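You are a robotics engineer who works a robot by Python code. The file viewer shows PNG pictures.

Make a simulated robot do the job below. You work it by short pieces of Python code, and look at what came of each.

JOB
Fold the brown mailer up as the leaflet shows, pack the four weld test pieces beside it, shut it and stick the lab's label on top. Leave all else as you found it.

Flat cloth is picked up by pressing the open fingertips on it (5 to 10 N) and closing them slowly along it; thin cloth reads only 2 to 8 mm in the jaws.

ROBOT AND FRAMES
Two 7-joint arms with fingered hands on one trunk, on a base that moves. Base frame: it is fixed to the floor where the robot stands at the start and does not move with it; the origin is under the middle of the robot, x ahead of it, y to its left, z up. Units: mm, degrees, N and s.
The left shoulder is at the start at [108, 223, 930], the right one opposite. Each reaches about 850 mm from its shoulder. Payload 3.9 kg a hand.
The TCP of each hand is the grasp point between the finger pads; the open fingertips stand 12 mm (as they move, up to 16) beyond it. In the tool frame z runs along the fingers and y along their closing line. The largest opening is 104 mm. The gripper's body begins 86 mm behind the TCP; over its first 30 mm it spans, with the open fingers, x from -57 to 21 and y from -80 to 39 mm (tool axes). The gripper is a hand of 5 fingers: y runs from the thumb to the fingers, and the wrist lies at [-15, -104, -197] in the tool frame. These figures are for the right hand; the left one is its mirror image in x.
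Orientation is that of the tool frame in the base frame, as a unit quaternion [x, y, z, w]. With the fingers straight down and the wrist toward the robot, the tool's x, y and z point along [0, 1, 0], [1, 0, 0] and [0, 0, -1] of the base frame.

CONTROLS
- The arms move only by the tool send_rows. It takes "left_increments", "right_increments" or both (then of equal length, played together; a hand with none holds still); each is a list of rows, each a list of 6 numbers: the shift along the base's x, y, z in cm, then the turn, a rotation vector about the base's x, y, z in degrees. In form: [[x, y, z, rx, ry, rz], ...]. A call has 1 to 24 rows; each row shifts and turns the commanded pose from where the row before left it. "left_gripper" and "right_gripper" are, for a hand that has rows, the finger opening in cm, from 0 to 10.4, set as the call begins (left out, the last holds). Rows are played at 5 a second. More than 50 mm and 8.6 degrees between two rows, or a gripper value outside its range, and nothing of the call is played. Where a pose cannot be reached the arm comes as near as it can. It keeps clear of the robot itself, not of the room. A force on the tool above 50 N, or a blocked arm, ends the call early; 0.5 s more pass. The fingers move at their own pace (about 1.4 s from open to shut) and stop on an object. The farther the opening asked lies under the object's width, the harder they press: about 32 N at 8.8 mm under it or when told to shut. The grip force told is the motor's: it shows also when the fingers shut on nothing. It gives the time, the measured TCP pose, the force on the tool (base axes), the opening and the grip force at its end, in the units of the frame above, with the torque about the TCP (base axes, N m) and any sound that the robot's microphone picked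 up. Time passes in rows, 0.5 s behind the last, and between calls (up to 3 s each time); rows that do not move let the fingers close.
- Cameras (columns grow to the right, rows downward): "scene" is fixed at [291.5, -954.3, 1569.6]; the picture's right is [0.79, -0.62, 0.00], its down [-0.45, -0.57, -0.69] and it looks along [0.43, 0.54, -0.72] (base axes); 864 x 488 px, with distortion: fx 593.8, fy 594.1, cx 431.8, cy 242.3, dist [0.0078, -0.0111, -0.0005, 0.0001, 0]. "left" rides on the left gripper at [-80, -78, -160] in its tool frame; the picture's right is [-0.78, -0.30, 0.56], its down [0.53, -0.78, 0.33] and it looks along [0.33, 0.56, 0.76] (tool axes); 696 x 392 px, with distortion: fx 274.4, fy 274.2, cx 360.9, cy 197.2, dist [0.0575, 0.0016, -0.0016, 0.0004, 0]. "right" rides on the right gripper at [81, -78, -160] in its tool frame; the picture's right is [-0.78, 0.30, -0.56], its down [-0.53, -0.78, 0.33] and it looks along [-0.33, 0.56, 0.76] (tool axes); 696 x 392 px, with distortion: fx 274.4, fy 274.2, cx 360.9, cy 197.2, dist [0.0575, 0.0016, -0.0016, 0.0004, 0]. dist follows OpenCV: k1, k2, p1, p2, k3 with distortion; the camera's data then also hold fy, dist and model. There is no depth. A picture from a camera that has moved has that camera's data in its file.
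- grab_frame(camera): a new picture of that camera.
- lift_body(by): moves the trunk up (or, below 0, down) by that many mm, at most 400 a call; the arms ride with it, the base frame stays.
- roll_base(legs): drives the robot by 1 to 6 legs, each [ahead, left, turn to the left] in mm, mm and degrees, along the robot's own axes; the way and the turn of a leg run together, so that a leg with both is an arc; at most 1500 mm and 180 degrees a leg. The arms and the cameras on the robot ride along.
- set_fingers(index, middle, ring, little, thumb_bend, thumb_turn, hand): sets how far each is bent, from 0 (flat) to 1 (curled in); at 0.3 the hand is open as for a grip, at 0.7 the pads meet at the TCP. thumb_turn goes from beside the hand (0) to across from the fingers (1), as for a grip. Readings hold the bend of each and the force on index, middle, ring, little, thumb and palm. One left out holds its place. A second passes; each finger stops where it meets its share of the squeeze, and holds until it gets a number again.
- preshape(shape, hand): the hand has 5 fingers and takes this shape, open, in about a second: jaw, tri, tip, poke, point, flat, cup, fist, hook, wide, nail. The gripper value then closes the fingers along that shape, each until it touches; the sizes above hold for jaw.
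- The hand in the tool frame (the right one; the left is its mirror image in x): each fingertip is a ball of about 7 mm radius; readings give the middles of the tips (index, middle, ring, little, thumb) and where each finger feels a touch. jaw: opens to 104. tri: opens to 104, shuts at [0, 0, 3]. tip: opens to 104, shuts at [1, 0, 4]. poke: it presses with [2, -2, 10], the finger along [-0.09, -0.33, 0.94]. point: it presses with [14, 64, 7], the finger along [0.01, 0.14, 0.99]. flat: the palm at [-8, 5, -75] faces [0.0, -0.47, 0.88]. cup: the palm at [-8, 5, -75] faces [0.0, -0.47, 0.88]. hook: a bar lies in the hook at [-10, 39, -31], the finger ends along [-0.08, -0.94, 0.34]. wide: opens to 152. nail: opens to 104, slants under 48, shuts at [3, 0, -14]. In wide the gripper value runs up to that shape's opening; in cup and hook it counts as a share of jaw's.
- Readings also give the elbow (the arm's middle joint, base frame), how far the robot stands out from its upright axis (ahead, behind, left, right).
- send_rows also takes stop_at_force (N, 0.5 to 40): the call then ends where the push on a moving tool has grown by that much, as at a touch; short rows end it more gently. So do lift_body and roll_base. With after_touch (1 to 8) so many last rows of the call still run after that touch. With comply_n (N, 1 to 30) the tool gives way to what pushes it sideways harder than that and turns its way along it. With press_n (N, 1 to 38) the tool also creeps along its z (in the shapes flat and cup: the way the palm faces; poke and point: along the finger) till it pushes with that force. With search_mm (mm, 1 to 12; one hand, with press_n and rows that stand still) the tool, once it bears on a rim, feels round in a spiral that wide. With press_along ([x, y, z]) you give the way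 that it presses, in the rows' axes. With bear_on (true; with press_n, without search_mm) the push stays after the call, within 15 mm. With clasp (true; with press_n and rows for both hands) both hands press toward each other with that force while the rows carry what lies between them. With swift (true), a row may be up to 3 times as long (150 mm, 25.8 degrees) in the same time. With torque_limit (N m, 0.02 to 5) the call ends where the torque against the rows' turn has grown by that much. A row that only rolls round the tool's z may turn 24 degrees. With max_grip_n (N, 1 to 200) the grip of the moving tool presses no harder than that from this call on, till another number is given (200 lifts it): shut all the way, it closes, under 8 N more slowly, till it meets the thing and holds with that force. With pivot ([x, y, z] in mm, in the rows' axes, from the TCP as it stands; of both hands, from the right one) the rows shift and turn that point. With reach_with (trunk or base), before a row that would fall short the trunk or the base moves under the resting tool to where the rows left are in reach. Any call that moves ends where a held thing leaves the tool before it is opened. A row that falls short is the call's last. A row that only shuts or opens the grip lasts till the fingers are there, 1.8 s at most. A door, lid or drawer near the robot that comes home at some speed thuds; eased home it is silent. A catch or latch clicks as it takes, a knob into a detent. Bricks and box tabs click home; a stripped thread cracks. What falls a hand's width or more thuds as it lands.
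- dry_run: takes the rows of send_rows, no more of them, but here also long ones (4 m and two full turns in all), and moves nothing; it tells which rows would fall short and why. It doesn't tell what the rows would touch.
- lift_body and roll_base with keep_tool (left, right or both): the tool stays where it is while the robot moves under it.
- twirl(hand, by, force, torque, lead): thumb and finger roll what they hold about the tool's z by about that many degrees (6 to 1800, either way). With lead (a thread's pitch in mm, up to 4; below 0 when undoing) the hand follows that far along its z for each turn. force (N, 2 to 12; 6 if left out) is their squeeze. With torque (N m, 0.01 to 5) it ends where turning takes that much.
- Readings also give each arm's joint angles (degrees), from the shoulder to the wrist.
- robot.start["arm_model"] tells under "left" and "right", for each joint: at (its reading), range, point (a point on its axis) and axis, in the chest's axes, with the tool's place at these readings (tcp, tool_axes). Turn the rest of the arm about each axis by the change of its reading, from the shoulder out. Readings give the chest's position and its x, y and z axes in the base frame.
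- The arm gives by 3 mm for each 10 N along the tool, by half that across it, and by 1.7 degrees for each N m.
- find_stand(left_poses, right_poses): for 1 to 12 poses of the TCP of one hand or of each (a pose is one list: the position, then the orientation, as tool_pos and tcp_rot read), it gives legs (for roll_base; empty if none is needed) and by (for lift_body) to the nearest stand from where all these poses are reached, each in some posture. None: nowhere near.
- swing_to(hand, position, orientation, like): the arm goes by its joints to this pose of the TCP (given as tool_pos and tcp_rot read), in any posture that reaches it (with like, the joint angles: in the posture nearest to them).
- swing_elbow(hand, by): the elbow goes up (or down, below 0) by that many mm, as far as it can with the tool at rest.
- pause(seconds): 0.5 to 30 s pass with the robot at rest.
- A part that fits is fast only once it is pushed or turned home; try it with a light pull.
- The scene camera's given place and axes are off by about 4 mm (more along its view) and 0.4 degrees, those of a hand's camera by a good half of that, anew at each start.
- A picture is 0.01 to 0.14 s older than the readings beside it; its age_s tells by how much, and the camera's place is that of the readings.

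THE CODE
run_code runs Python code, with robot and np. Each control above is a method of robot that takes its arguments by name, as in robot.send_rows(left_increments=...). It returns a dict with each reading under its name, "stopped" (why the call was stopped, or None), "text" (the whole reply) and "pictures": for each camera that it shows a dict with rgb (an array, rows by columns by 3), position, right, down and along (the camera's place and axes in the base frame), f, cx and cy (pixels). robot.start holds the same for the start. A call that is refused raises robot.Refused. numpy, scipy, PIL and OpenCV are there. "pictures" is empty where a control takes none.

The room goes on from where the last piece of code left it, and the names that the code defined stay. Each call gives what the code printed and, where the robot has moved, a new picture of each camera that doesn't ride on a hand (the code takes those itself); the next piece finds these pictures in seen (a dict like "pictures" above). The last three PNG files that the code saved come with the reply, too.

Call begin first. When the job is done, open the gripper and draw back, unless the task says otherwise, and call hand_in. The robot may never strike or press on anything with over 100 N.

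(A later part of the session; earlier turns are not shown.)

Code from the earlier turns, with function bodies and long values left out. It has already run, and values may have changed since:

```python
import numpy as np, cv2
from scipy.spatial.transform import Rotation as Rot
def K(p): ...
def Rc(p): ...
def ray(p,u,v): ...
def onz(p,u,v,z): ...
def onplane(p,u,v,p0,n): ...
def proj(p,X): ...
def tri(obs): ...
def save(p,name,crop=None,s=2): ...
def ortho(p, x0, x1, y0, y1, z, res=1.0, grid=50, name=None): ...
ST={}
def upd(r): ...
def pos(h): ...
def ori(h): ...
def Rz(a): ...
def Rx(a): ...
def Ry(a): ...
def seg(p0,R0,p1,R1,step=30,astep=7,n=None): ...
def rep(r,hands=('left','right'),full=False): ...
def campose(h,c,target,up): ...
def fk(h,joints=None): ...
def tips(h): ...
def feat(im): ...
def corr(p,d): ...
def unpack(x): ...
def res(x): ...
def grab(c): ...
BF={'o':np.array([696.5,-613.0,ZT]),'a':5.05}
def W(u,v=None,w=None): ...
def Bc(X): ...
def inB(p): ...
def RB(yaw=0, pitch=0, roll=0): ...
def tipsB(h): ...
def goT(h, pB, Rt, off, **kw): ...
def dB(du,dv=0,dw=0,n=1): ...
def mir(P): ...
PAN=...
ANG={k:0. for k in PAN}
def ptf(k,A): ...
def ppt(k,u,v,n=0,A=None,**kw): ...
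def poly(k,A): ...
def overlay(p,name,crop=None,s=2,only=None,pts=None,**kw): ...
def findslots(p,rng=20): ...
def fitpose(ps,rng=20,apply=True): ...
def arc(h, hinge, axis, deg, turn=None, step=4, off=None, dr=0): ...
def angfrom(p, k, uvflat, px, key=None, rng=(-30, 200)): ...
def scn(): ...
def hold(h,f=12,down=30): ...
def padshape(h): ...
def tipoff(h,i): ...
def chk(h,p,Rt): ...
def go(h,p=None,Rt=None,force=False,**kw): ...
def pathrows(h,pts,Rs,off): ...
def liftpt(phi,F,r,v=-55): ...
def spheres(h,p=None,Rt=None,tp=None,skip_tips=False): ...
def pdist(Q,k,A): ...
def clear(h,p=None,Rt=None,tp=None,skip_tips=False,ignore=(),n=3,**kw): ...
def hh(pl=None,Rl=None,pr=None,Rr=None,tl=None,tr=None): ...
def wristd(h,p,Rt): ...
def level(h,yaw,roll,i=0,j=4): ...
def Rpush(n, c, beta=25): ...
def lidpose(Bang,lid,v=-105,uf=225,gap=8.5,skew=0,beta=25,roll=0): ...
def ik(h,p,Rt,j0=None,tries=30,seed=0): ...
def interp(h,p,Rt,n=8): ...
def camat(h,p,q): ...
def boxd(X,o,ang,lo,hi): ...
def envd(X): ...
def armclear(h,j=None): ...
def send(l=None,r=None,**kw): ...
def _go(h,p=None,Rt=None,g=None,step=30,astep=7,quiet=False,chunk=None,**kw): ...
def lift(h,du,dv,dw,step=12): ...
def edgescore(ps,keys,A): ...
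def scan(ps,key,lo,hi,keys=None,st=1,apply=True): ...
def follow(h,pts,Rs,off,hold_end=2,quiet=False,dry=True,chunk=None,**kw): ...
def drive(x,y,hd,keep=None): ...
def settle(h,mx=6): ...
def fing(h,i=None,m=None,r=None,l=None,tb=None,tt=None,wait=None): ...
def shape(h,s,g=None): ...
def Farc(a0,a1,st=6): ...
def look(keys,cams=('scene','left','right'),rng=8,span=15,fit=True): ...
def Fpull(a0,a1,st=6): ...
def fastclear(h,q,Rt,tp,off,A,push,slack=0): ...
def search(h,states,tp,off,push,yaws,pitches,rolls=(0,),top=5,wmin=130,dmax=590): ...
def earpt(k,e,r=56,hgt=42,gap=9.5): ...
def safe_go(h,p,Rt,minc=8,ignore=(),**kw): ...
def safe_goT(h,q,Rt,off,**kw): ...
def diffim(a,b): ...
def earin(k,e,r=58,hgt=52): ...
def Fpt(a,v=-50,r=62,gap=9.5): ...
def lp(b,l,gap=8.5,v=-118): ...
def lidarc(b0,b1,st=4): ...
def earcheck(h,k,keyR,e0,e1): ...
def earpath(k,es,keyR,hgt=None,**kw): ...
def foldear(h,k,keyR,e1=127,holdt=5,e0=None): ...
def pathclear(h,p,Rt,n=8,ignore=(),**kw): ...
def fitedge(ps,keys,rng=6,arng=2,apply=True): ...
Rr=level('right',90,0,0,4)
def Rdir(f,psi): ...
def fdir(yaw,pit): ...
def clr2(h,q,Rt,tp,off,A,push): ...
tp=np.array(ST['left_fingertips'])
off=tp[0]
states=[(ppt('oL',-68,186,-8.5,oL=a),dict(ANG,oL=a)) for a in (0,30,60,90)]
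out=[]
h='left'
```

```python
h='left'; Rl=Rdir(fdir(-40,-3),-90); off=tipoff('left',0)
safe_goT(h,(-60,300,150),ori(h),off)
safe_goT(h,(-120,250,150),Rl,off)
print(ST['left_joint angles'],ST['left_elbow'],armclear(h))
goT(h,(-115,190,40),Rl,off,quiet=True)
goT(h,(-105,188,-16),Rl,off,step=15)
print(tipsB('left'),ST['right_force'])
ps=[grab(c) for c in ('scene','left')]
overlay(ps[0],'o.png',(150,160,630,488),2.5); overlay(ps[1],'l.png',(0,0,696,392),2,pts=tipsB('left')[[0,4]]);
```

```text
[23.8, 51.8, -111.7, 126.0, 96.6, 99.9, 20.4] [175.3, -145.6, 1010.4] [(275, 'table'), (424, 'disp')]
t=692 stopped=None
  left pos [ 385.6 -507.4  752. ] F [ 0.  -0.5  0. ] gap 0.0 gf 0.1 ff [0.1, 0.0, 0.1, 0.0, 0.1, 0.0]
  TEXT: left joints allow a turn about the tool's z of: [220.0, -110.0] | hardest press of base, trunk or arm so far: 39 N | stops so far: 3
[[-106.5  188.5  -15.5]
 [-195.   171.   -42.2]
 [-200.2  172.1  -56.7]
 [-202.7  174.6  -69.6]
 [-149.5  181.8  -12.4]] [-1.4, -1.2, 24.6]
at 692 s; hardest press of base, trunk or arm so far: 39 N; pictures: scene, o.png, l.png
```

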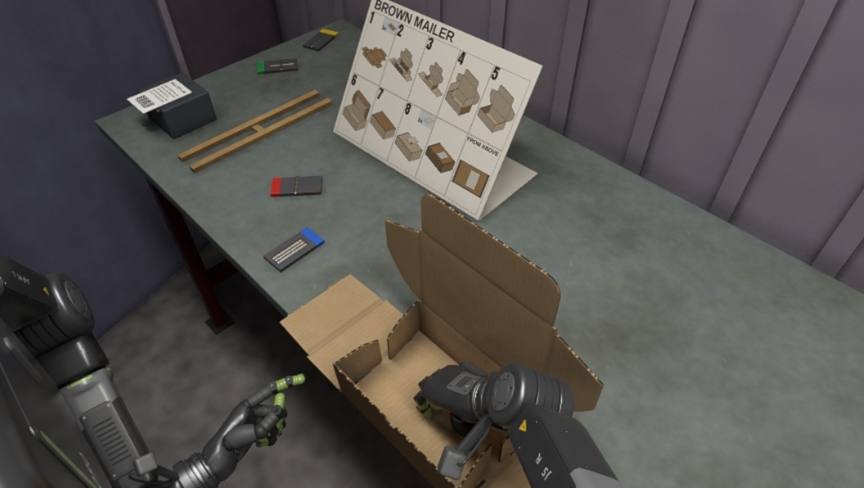

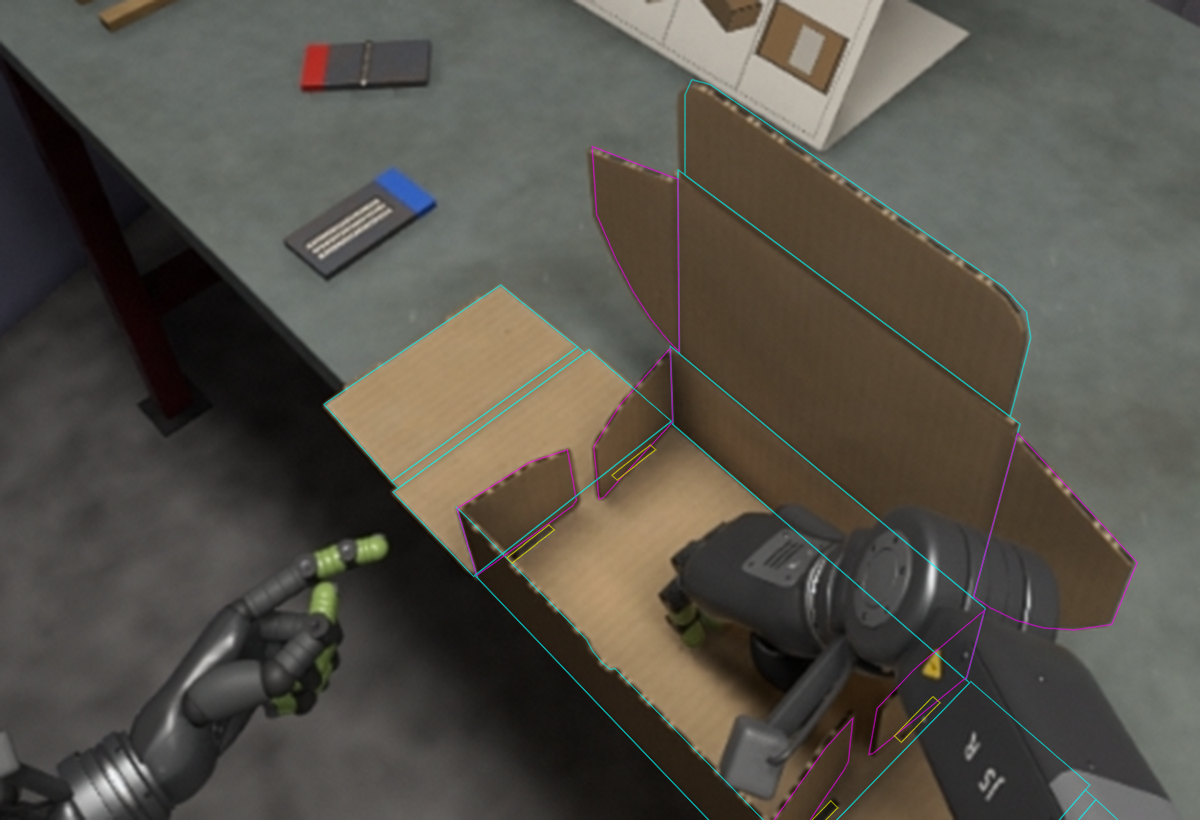

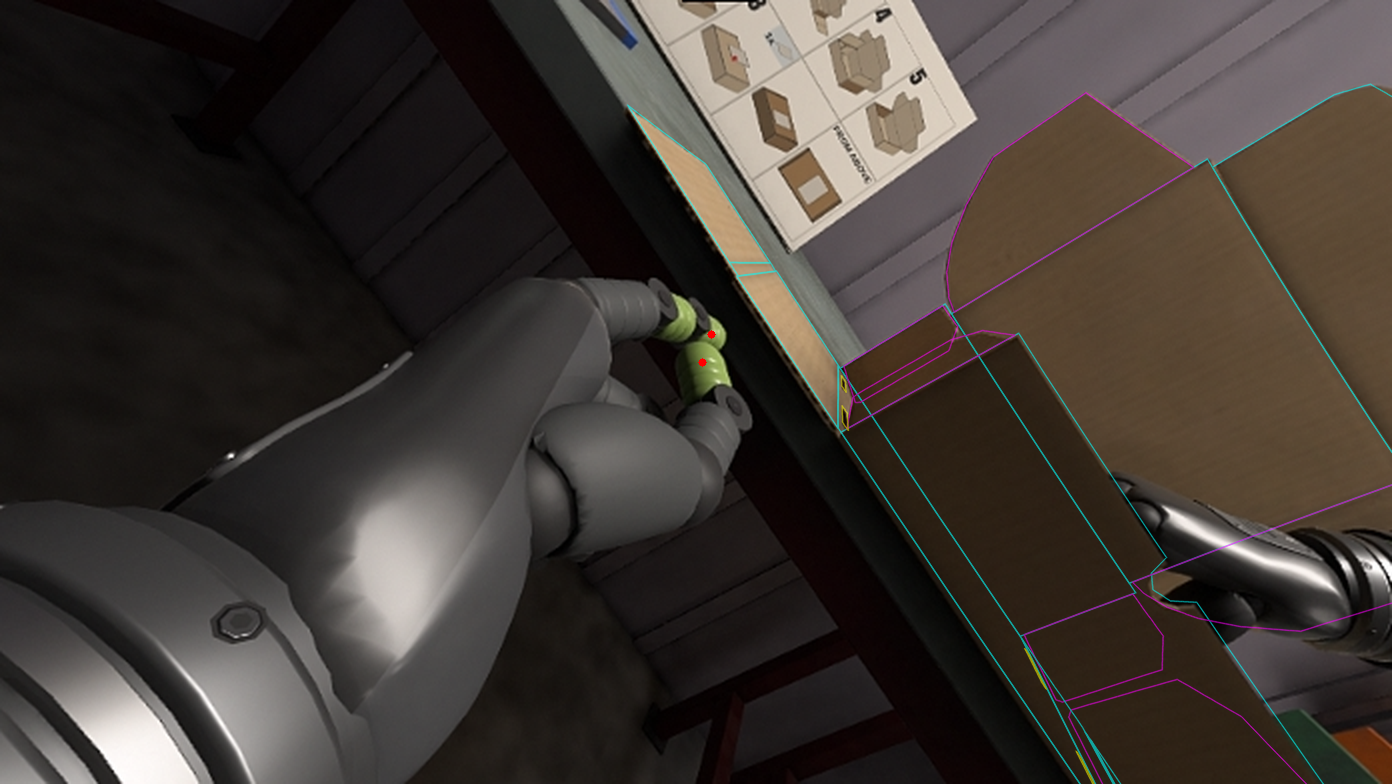

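```python
goT(h,(-67,188,-14),Rl,off,step=8,stop_at_force=4)
print(tipsB(h)[0])
aa=np.arange(0,51,5)
pts=[ppt('oL',np.interp(a,[0,15,40],[-67,-67,-62]),188,-8.5,oL=a) for a in aa]
follow(h,pts,Rl,off,stop_at_force=9)
ANG['oL']=50
print(ST['right_force'])
ps=[grab(c) for c in ('scene','left')]
overlay(ps[0],'o.png',(150,160,630,488),2.5); overlay(ps[1],'l.png',(0,0,696,392),2,pts=tipsB('left')[[0,4]]);
```

```text
t=694 stopped=None
  left pos [ 425.1 -503.9  754.9] F [ 0.  -0.4  0.6] gap 0.0 gf 0.0 ff [0.0, 0.1, 0.0, 0.0, 0.0, 0.0]
  TEXT: left joints allow a turn about the tool's z of: [230.0, -120.0] | hardest press of base, trunk or arm so far: 39 N | stops so far: 3
[-66.8 187.9 -12.6]
t=697 stopped=None
  left pos [ 432.5 -519.3  811.8] F [ 0.1  1.1 -1.9] gap 0.0 gf 0.1 ff [2.1, 0.1, 0.0, 0.1, 0.1, 0.0]
  right pos [ 540.8 -667.8  795.5] F [-0.8 -0.5 25.3] gap 59.3 gf 0.1 ff [0.1, 9.1, 0.1, 0.1, 15.4, 0.0]
  TEXT: left joints allow a turn about the tool's z of: [220.0, -230.0] | hardest press of base, trunk or arm so far: 39 N | stops so far: 3
  point at [-61.2 172.   44. ] [(212, 'table'), (467, 'disp')]
[-0.8, -0.5, 25.3]
at 697 s; hardest press of base, trunk or arm so far: 39 N; pictures: scene, o.png, l.png
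```

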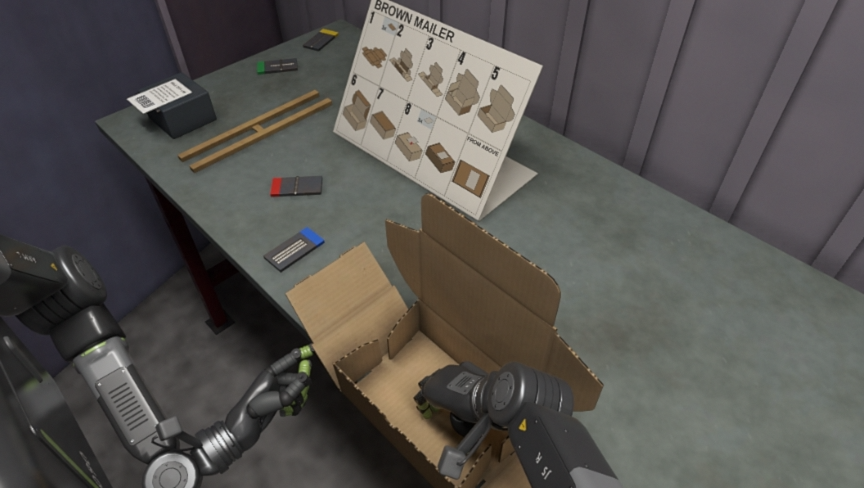

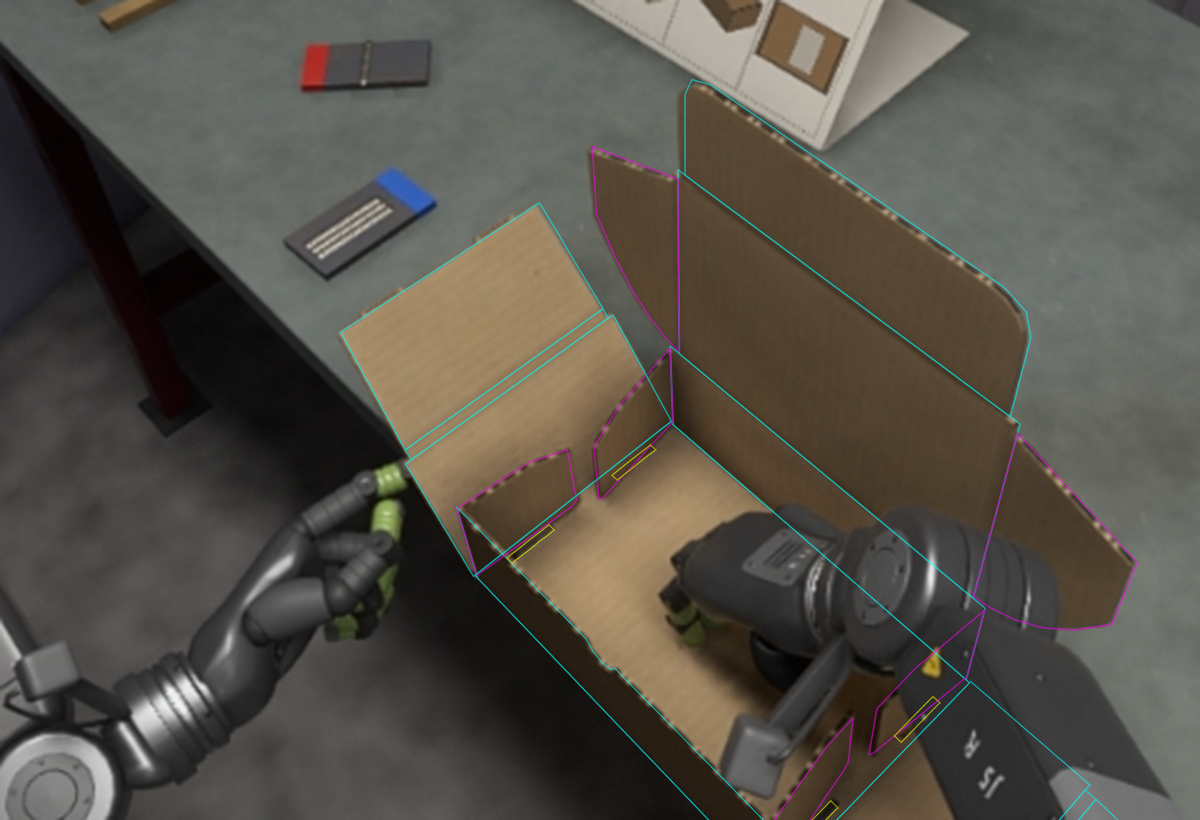

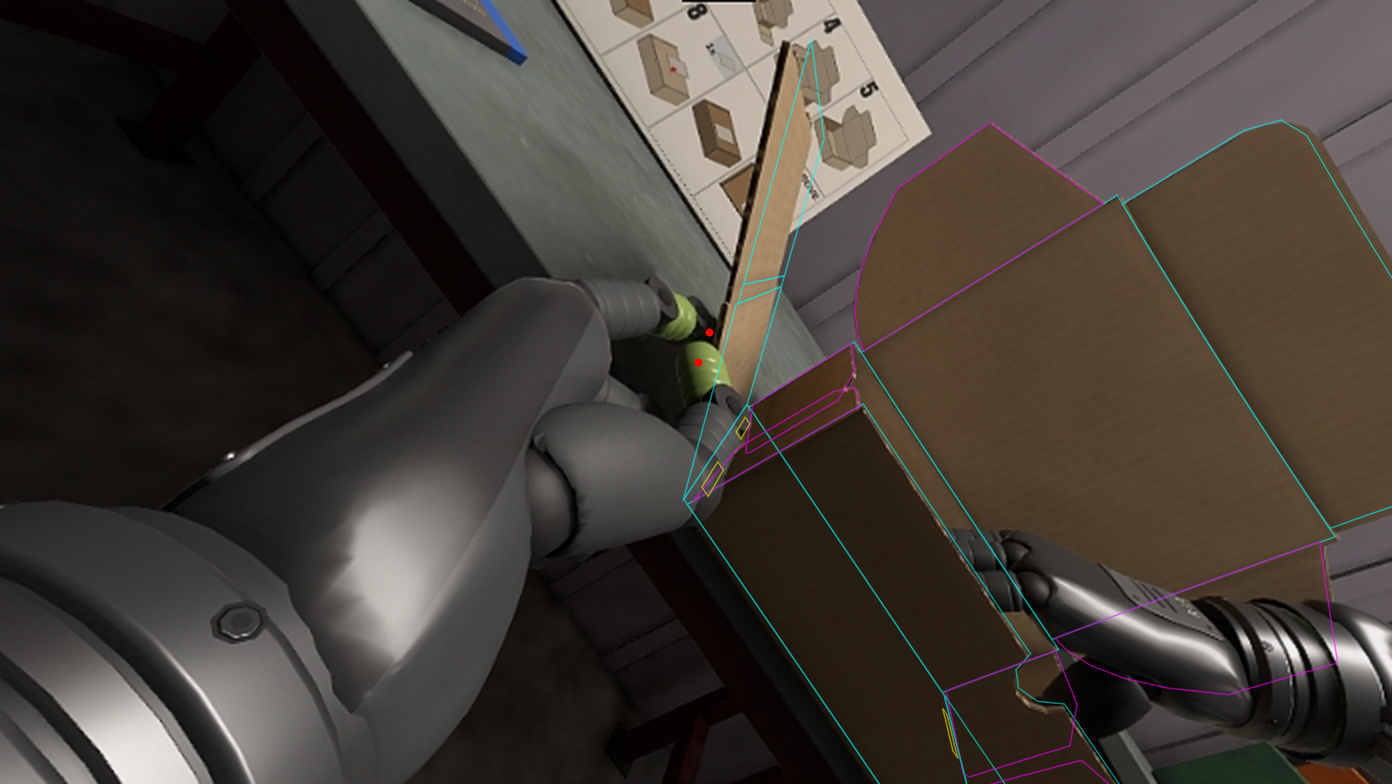

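```python
aa=np.arange(55,94,4.75)
pts=[ppt('oL',-60,188,-8.5,oL=a) for a in aa]
follow(h,pts,Rl,off,stop_at_force=5)
upd(robot.pause(seconds=4)); print(ST['left_force'],ST['right_force'])
ps=[grab(c) for c in ('scene','left')]
scan(ps,'oL',70,100,['oL','iL'],.5)
overlay(ps[0],'o.png',(150,160,630,488),2.5); overlay(ps[1],'l.png',(0,0,696,392),2,pts=tipsB('left')[[0,4]]);
```

```text
t=700 stopped=None
  left pos [ 437.2 -562.2  834.4] F [1.  2.9 0.1] gap 0.0 gf 0.1 ff [1.8, 0.1, 0.0, 0.0, 0.0, 0.0]
  right pos [ 540.5 -668.   795.4] F [-1.3 -1.4 24.7] gap 59.2 gf 0.1 ff [0.1, 11.2, 0.0, 0.0, 12.6, 0.0]
  TEXT: left joints allow a turn about the tool's z of: [210.0, -230.0] | hardest press of base, trunk or arm so far: 39 N | stops so far: 3
  point at [-61.1 128.7  67.5] [(207, 'table'), (483, 'disp')]
[1.2, 3.4, -0.2] [-1.9, -1.9, 24.4]
oL 89.5 score 0.56 next 0.30
at 704 s; hardest press of base, trunk or arm so far: 39 N; pictures: scene, o.png, l.png
```

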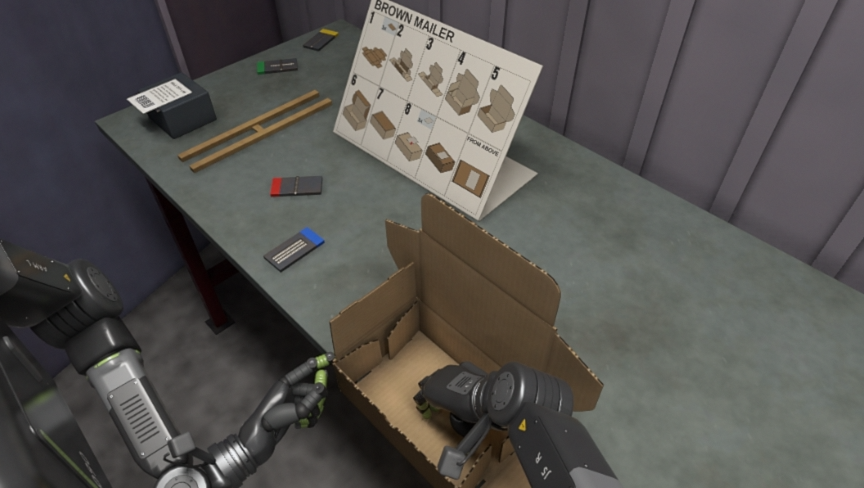

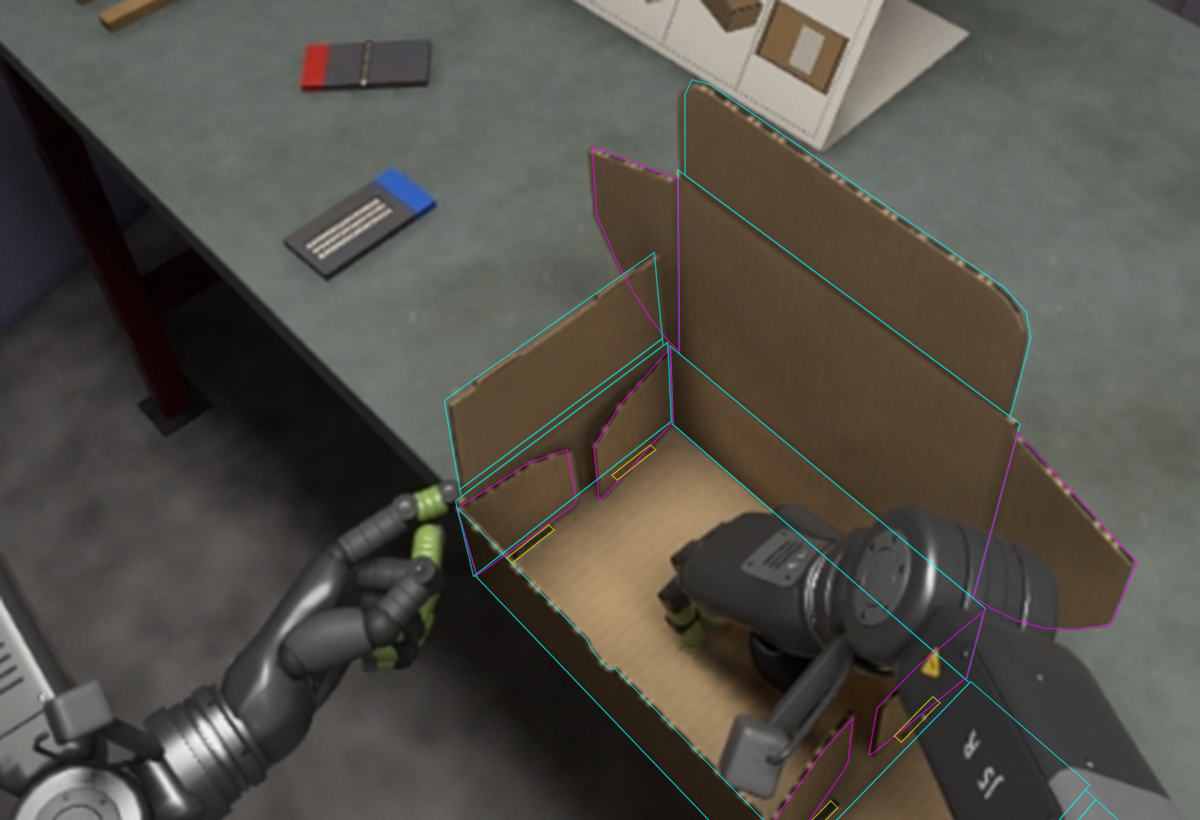

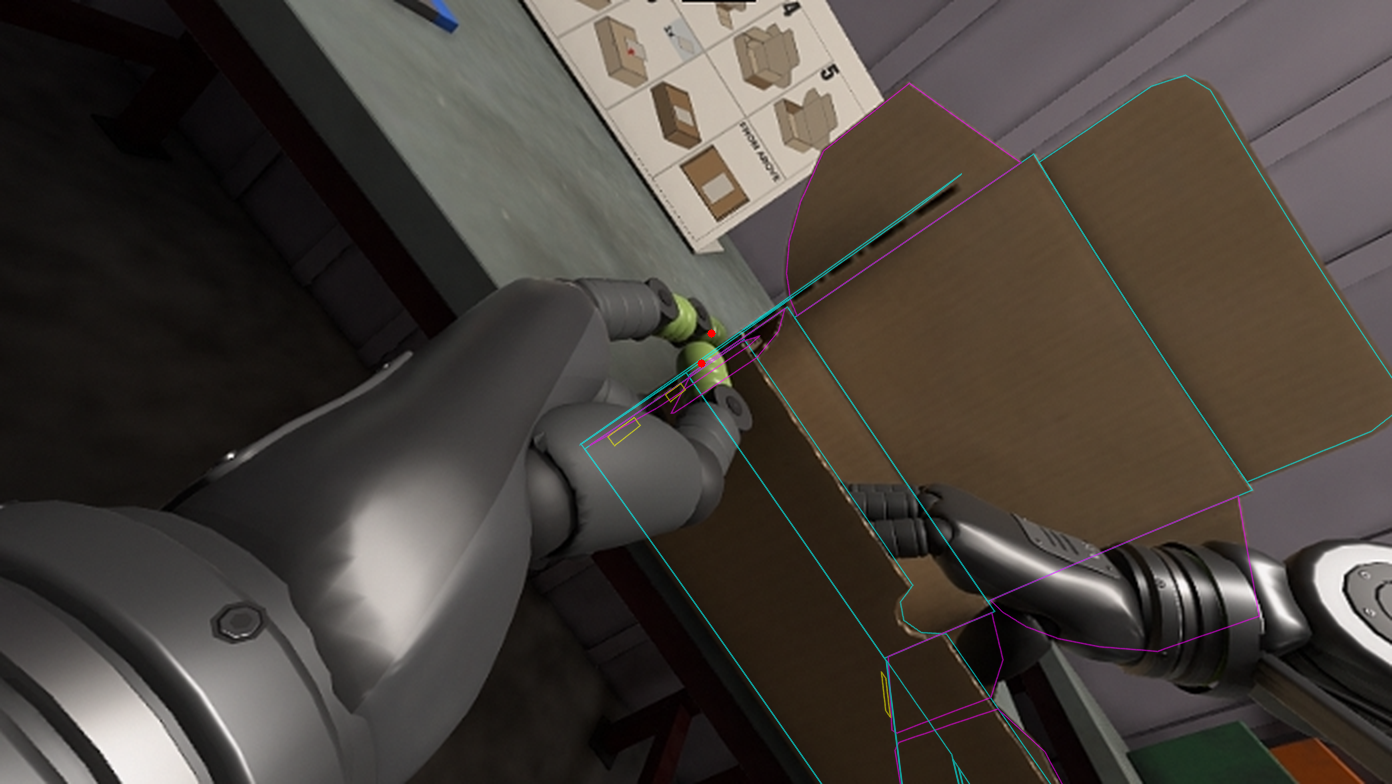

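```python
upd(robot.pause(seconds=8)); print(ST['left_force'])
pts=[ppt('oL',-60,188,-8.5,oL=a) for a in (85,77,69,61,53,45)]
follow(h,pts,Rl,off)
lift('left',-70,20,10,step=20)
ps=[grab(c) for c in ('scene','left')]
scan(ps,'oL',40,90,['oL','iL'],.5)
overlay(ps[0],'o.png',(150,160,630,488),2.5);
```

```text
[0.4, 1.6, 0.4]
t=714 stopped=None
  left pos [ 434.6 -514.3  809.1] F [ 0.3  0.3 -0.8] gap 0.1 gf 0.1 ff [0.0, 0.1, 0.0, 0.0, 0.1, 0.1]
  right pos [ 539.6 -667.1  795.2] F [-0.5  0.4 25.4] gap 59.1 gf 0.6 ff [3.9, 7.4, 0.1, 0.1, 13.9, 0.0]
  TEXT: left joints allow a turn about the tool's z of: [220.0, -230.0] | hardest press of base, trunk or arm so far: 39 N | stops so far: 3
  point at [-58.5 176.6  41.4] [(209, 'table'), (464, 'disp')]
oL 66.5 score 0.56 next 0.36
at 716 s; hardest press of base, trunk or arm so far: 39 N; pictures: scene, o.png
```

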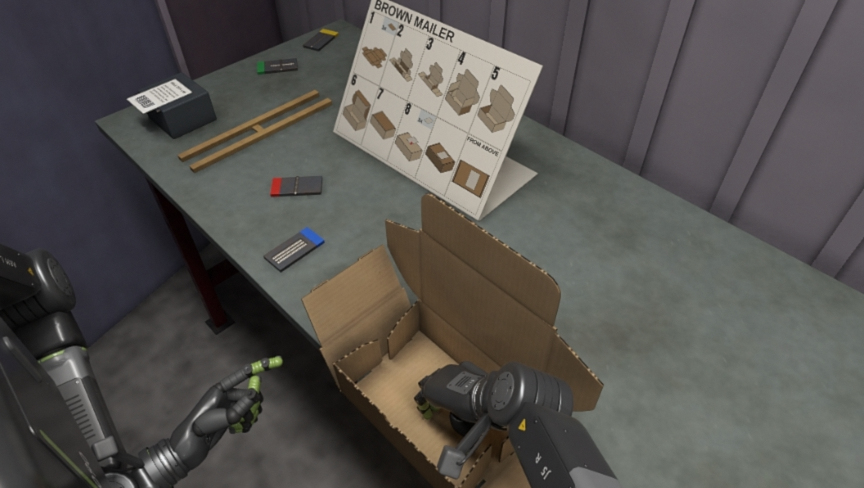

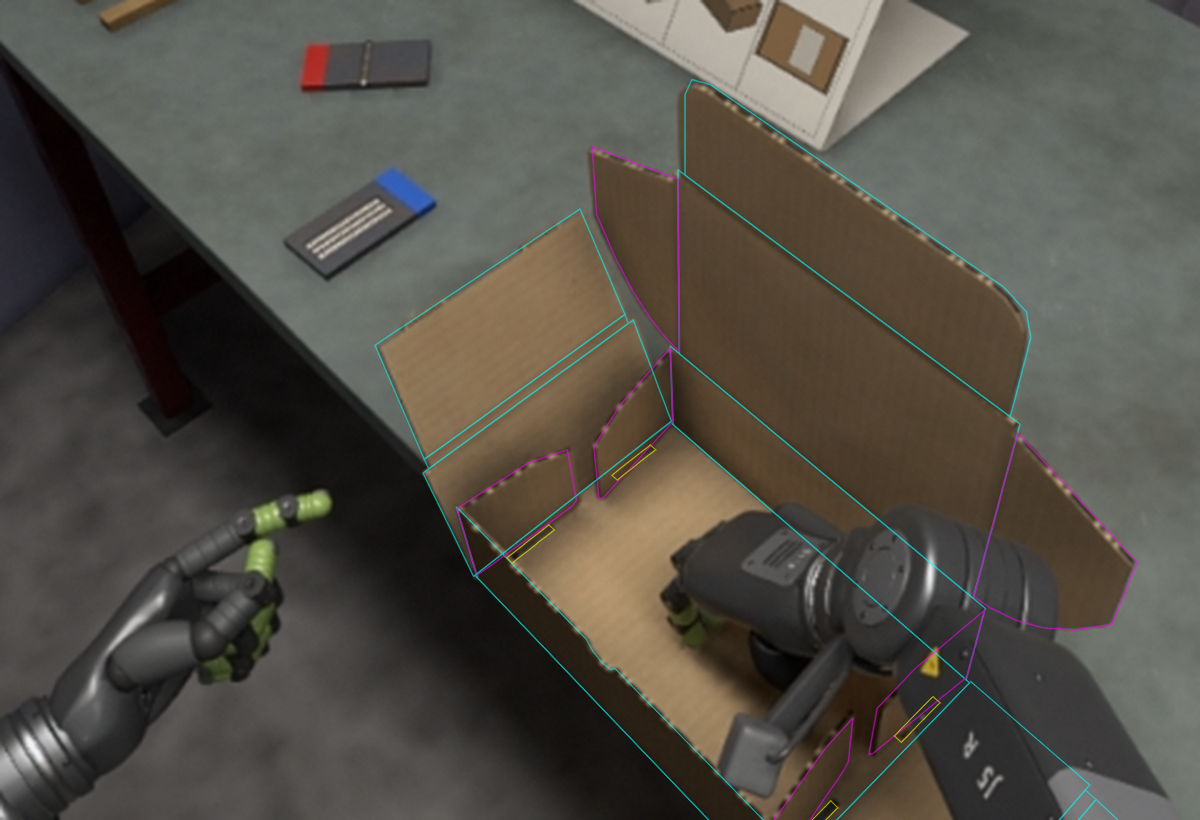

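```python
tl=np.array(ST['right_fingertips'])*[-1,1,1]
for yaw in (-90,-75,-60):
  for pit in (0,-8):
    for q in [(-10,37,14),(-10,25,14)]:
        print(yaw,pit,q,clear('left',W(q),RB(yaw,pit,0),tl,ignore=('floor','table')),wristd('left',W(q),RB(yaw,pit,0)),wristd('left',W(q)+[0,0,110],RB(yaw,pit,0)))
lift('right',0,0,30)
safe_go('right',W(-20,-30,125),ori('right'),minc=3)
safe_go('right',W(-60,-190,140),ori('right'),minc=5)
shape('right','point')
print(ST['right_fingertips'],ST['right_elbow'],ST['right_joint angles'])
goT('left',(-125,250,150),Rl,off,quiet=True)
shape('left','jaw',6.0)
print(ST['left_fingertips'])
```

```text
-90 0 (-10, 37, 14) [(15, 'eBL', 'tm'), (15, 'eFL', 'tm'), (23, 'iL', 'wrist')] 485 446
-90 0 (-10, 25, 14) [(24, 'eBL', 'tm'), (25, 'wL', 'wrist'), (27, 'eFL', 'tm')] 489 450
-90 -8 (-10, 37, 14) [(18, 'eBL', 'tip_ip'), (22, 'eFL', 'tip_ip'), (25, 'lid', 'wrist')] 489 453
-90 -8 (-10, 25, 14) [(25, 'lid', 'wrist'), (26, 'wL', 'wrist'), (27, 'flap', 'wrist')] 493 458
-75 0 (-10, 37, 14) [(17, 'eFL', 'tm'), (23, 'iL', 'wrist'), (26, 'eBL', 'tm')] 462 421
-75 0 (-10, 25, 14) [(29, 'eFL', 'tm'), (29, 'lid', 'mcp'), (31, 'B', 'pip')] 466 425
-75 -8 (-10, 37, 14) [(24, 'eFL', 'tip_ip'), (26, 'lid', 'mcp'), (27, 'eBL', 'tip_ip')] 471 434
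-75 -8 (-10, 25, 14) [(26, 'lid', 'mcp'), (28, 'B', 'mcp'), (36, 'eBL', 'tip_ip')] 476 439
-60 0 (-10, 37, 14) [(24, 'eFL', 'tm'), (27, 'B', 'tip'), (27, 'iL', 'wrist')] 442 400
-60 0 (-10, 25, 14) [(27, 'B', 'tip'), (30, 'lid', 'mcp'), (31, 'F', 'tm')] 447 404
-60 -8 (-10, 37, 14) [(24, 'lid', 'mcp'), (26, 'B', 'mid'), (29, 'eFL', 'tip_ip')] 457 418
-60 -8 (-10, 25, 14) [(24, 'lid', 'mcp'), (26, 'B', 'mid'), (36, 'F', 'tm')] 461 423
[[13.8, 61.8, -0.6], [-10.0, -6.9, -57.0], [-25.0, -9.5, -63.0], [-36.8, -10.1, -66.7], [18.3, 31.5, -26.4]] [315.9, -1129.2, 1195.8] [83.6, 68.6, -99.4, 109.4, -64.0, 54.2, 115.7]
[[-6.1, 36.6, 3.7], [12.2, 37.2, 4.1], [28.0, 38.1, -0.4], [42.8, 39.8, -11.9], [-0.1, -37.7, 2.7]]
at 731 s; hardest press of base, trunk or arm so far: 39 N; pictures: scene
```

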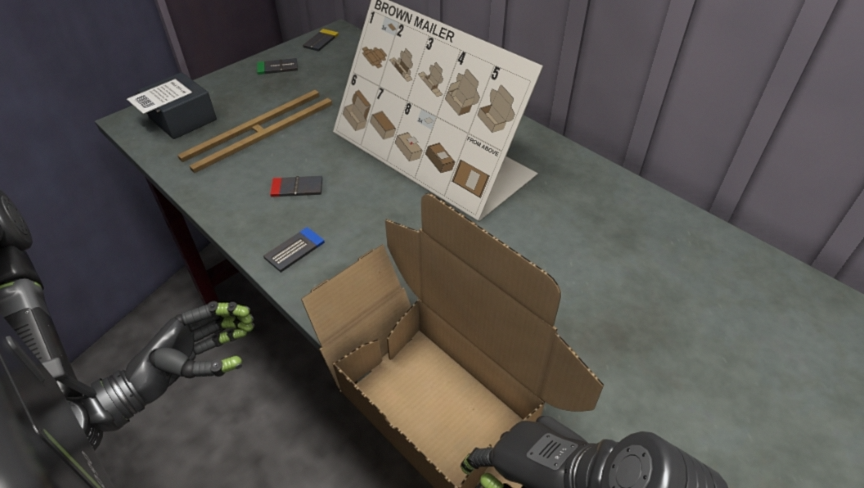

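```python
Rrh=Rdir(fdir(40,-3),90); offr=tipoff('right',0)
safe_goT('right',(-90,-250,170),ori('right'),offr)
safe_goT('right',(-120,-250,150),Rrh,offr)
print(ST['right_joint angles'],ST['right_elbow'],armclear('right'))
Rlh=level('left',-85,0,0,4)
safe_go('left',W(-130,230,200),Rlh)
print(ST['left_joint angles'],ST['left_elbow'],armclear('left'))
safe_go('left',W(-50,40,205),Rlh)
safe_go('left',W(-10,30,120),Rlh)
safe_go('left',W(-10,37,26),Rlh,minc=6,step=20)
ps=[grab(c) for c in ('scene','left','right')]
fitedge(ps,list(PAN),3,1)
hold('left',25,20)
overlay(scn(),'o.png',(250,160,730,488),2.5);
```

```text
[32.7, 69.6, -118.8, 124.3, 95.3, 93.0, 39.9] [242.5, -1137.4, 1097.5] [(288, 'table'), (302, 'neigh')]
[75.8, 75.4, -81.8, 133.8, -78.3, 54.5, 147.8] [189.9, -76.6, 1190.7] [(347, 'table'), (455, 'disp')]
fitedge [ 0.1 -0.1  0. ] score 0.32 from 0.32
t=754 stopped=None
  left pos [ 530.7 -598.2  794.2] F [-0.4  0.3 23.7] gap 59.9 gf 2.7 ff [4.8, 1.2, 0.0, 0.1, 17.2, 0.1]
  TEXT: left joints allow a turn about the tool's z of: [360.0, -10.0] | hardest press of base, trunk or arm so far: 39 N | stops so far: 3
[[-14.9  -1.3   9.6]
 [  1.2  -0.3   9.6]
 [ 18.9  -0.7  14. ]
 [ 33.8  -1.   25.5]
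 [-15.4  74.6  10.1]]
at 754 s; hardest press of base, trunk or arm so far: 39 N; pictures: scene, o.png
```

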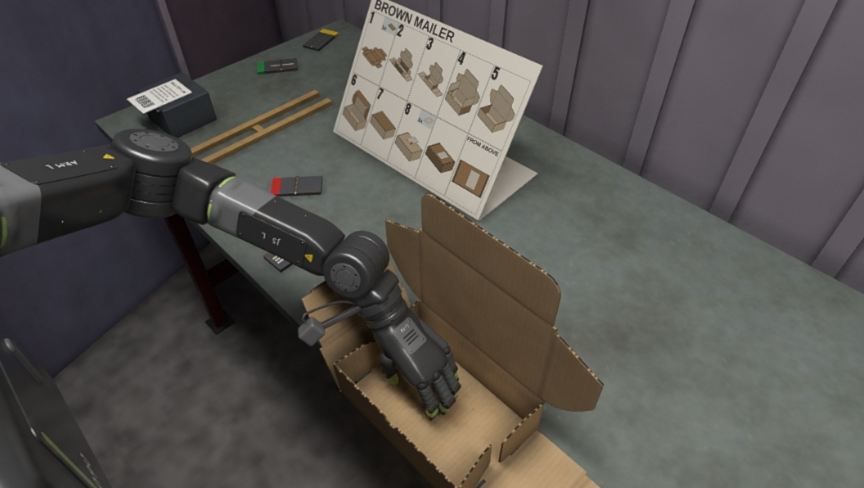

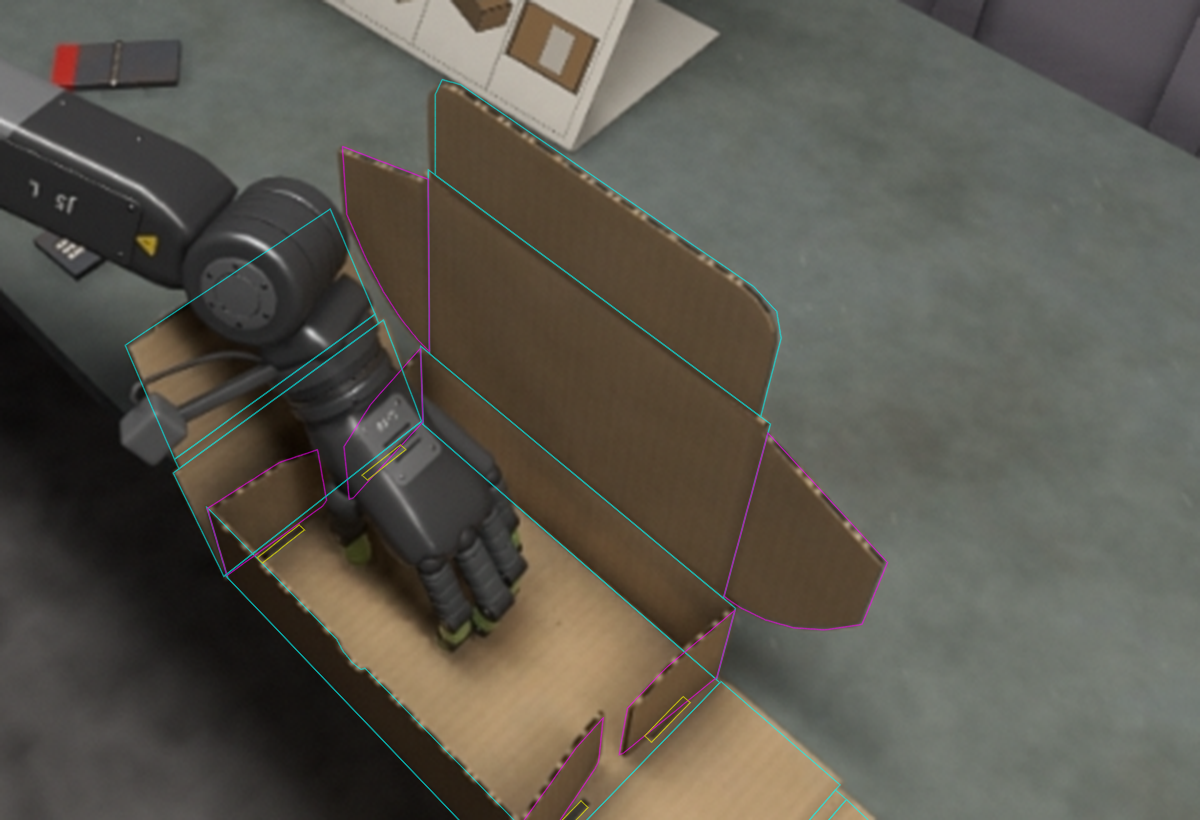

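```python
h='right'; offr=tipoff(h,0)
goT(h,(-115,-190,40),Rrh,offr,quiet=True)
goT(h,(-100,-188,-16),Rrh,offr,step=15)
print(tipsB(h),ST['left_force'])
p=grab('right'); overlay(p,'l.png',(0,0,696,392),2,pts=list(tipsB(h)[[0,4]])+[(-52,v,0) for v in range(-400,-100,20)]);
```

```text
t=758 stopped=None
  right pos [ 423.5 -785.2  749.7] F [-0.3 -0.7  0.6] gap 0.1 gf 0.0 ff [0.0, 0.1, 0.1, 0.0, 0.0, 0.0]
  TEXT: right joints allow a turn about the tool's z of: [100.0, -250.0] | hardest press of base, trunk or arm so far: 39 N | stops so far: 3
[[ -99.4 -188.2  -18. ]
 [-185.8 -171.1  -44.5]
 [-191.5 -172.3  -59.8]
 [-194.3 -173.7  -71.7]
 [-138.8 -181.9  -14.7]] [-1.3, 0.3, 24.9]
at 758 s; hardest press of base, trunk or arm so far: 39 N; pictures: scene, l.png
```

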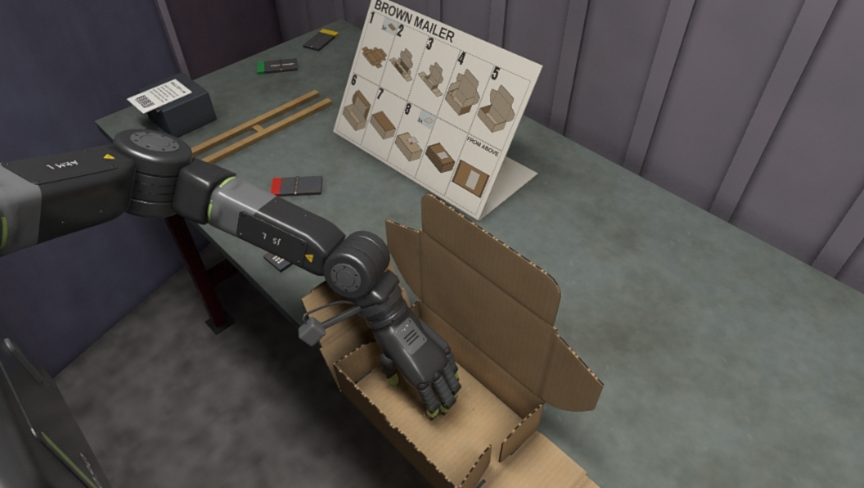

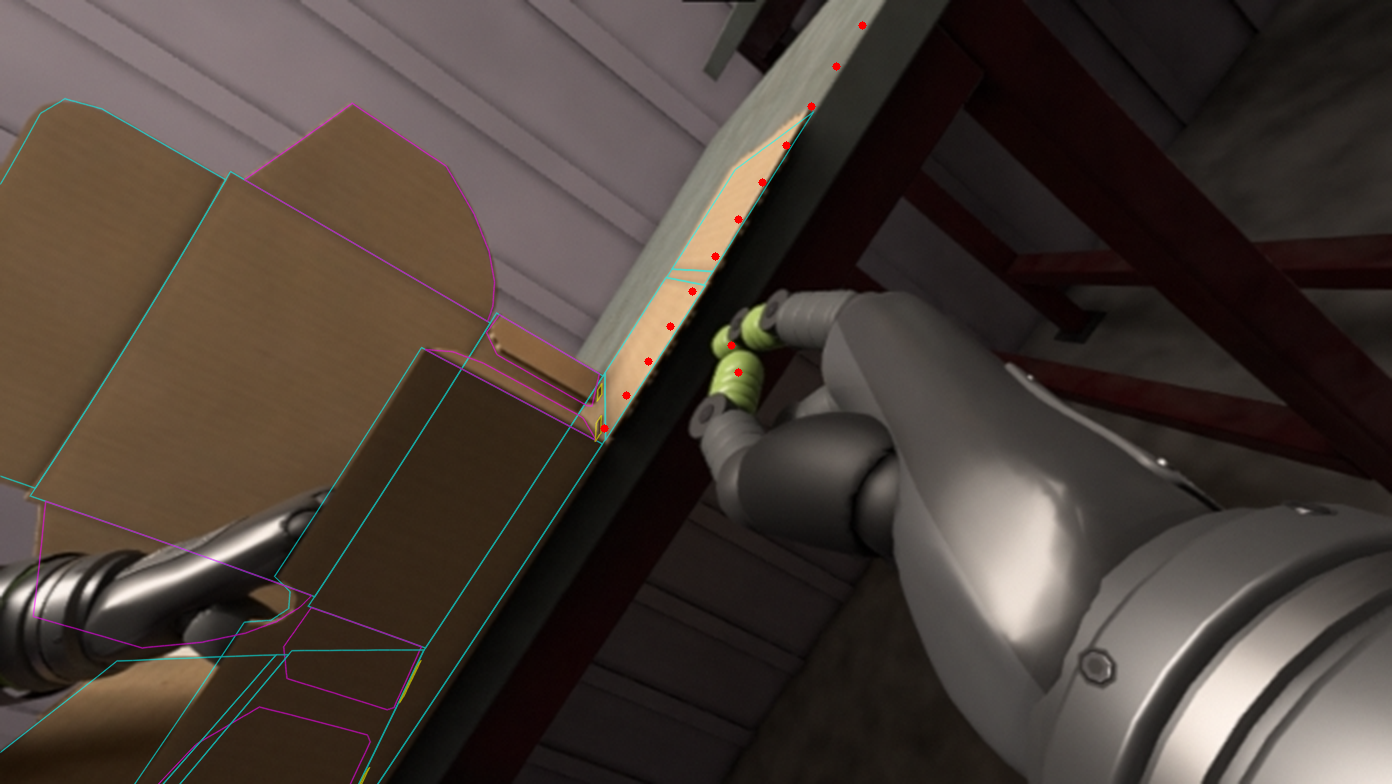

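```python
goT(h,(-67,-188,-14),Rrh,offr,step=8,stop_at_force=4)
print(tipsB(h)[0])
aa=np.r_[np.arange(0,51,5),np.arange(55,94,4.75)]
pts=[ppt('oR',np.interp(a,[0,15,40],[-67,-67,-61]),-188,-8.5,oR=a) for a in aa]
r=follow(h,pts,Rrh,offr,stop_at_force=6)
ANG['oR']=90
upd(robot.pause(seconds=10)); print(ST['left_force'],ST['right_force'])
ps=[grab(c) for c in ('scene','right')]
scan(ps,'oR',70,100,['oR','iR'],.5)
overlay(ps[1],'l.png',(0,0,696,392),2,pts=tipsB('right')[[0,4]]);
```

```text
t=760 stopped=None
  right pos [ 456.8 -781.9  753.1] F [ 0.2  0.5 -0.6] gap 0.1 gf 0.0 ff [0.0, 0.1, 0.0, 0.1, 0.0, 0.0]
  TEXT: right joints allow a turn about the tool's z of: [100.0, -250.0] | hardest press of base, trunk or arm so far: 39 N | stops so far: 3
[ -66.3 -188.5  -13.9]
t=766 stopped=None
  left pos [ 531.1 -598.4  793.9] F [-1.6  1.2 24.3] gap 59.0 gf 0.7 ff [6.0, 1.8, 0.0, 0.0, 16.7, 0.0]
  right pos [ 453.7 -721.5  835. ] F [ 0.1 -3.5 -1.3] gap 0.1 gf 0.0 ff [2.7, 0.1, 0.0, 0.1, 0.0, 0.0]
  TEXT: right joints allow a turn about the tool's z of: [220.0, -230.0] | hardest press of base, trunk or arm so far: 39 N | stops so far: 3
  point at [ -63.1 -128.2   67.5] [(212, 'table'), (235, 'neigh')]
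[-1.8, 2.3, 24.5] [0.4, -4.6, -0.5]
oR 90.5 score 0.52 next 0.16
at 776 s; hardest press of base, trunk or arm so far: 39 N; pictures: scene, l.png
```

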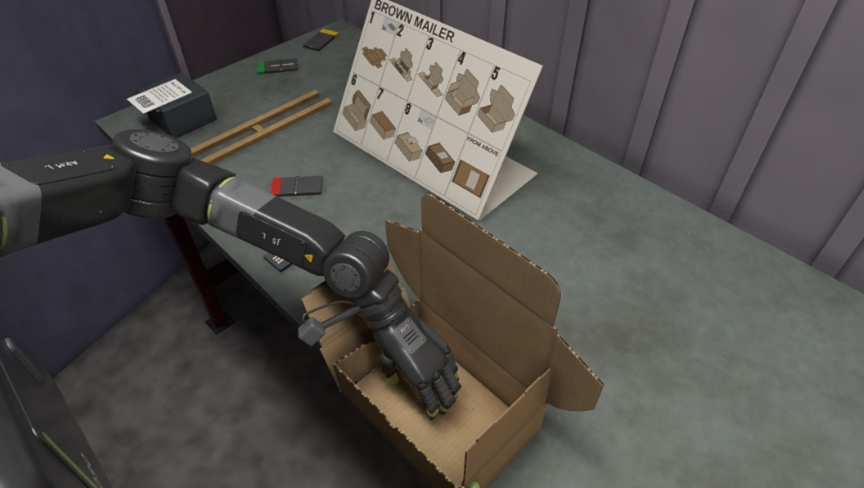

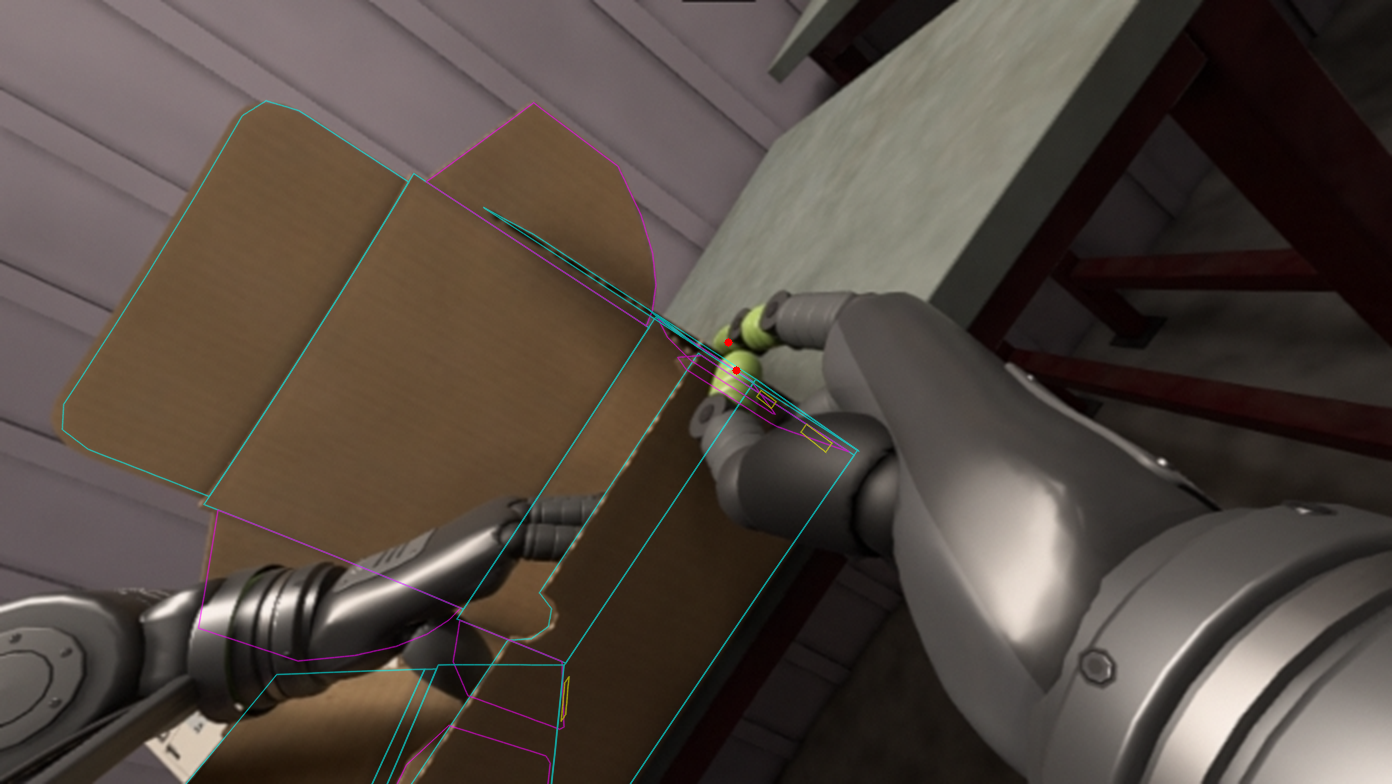

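```python
pts=[ppt('oR',-61,-188,-8.5,oR=a) for a in (85,77,69,61,53,47)]
follow(h,pts,Rrh,offr)
lift('right',-70,-20,10,step=20)
ps=[grab(c) for c in ('scene','right')]
scan(ps,'oR',40,90,['oR','iR'],.5)
goT('right',(-135,-260,150),Rrh,offr,quiet=True)
shape('right','jaw',10.4)
fing('right',tb=0.68)
print(ST['left_force'])
```

```text
t=777 stopped=None
  left pos [ 531.  -598.3  793.9] F [-1.2  1.  24.2] gap 58.8 gf 0.8 ff [5.6, 1.7, 0.1, 0.0, 16.8, 0.0]
  right pos [ 461.4 -763.8  810.1] F [0.5 0.4 0.7] gap 96.1 gf 0.0 ff [0.0, 0.0, 0.1, 0.1, 0.0, 0.0]
  TEXT: right joints allow a turn about the tool's z of: [100.0, -240.0] | hardest press of base, trunk or arm so far: 39 N | stops so far: 3
  point at [ -59.2 -170.4   43.4] [(208, 'table'), (239, 'neigh')]
oR 67.5 score 0.48 next 0.33
right bend [0.31, 0.3, 0.3, 0.3, 0.45, 0.98] tips [[6.6, 57.5, 2.6], [-11.2, 59.1, 4.4], [-26.9, 60.5, 0.0], [-42.2, 56.8, -18.4], [6.2, -11.7, 2.7]]
[-0.6, 1.6, 24.3]
at 786 s; hardest press of base, trunk or arm so far: 39 N; pictures: scene
```

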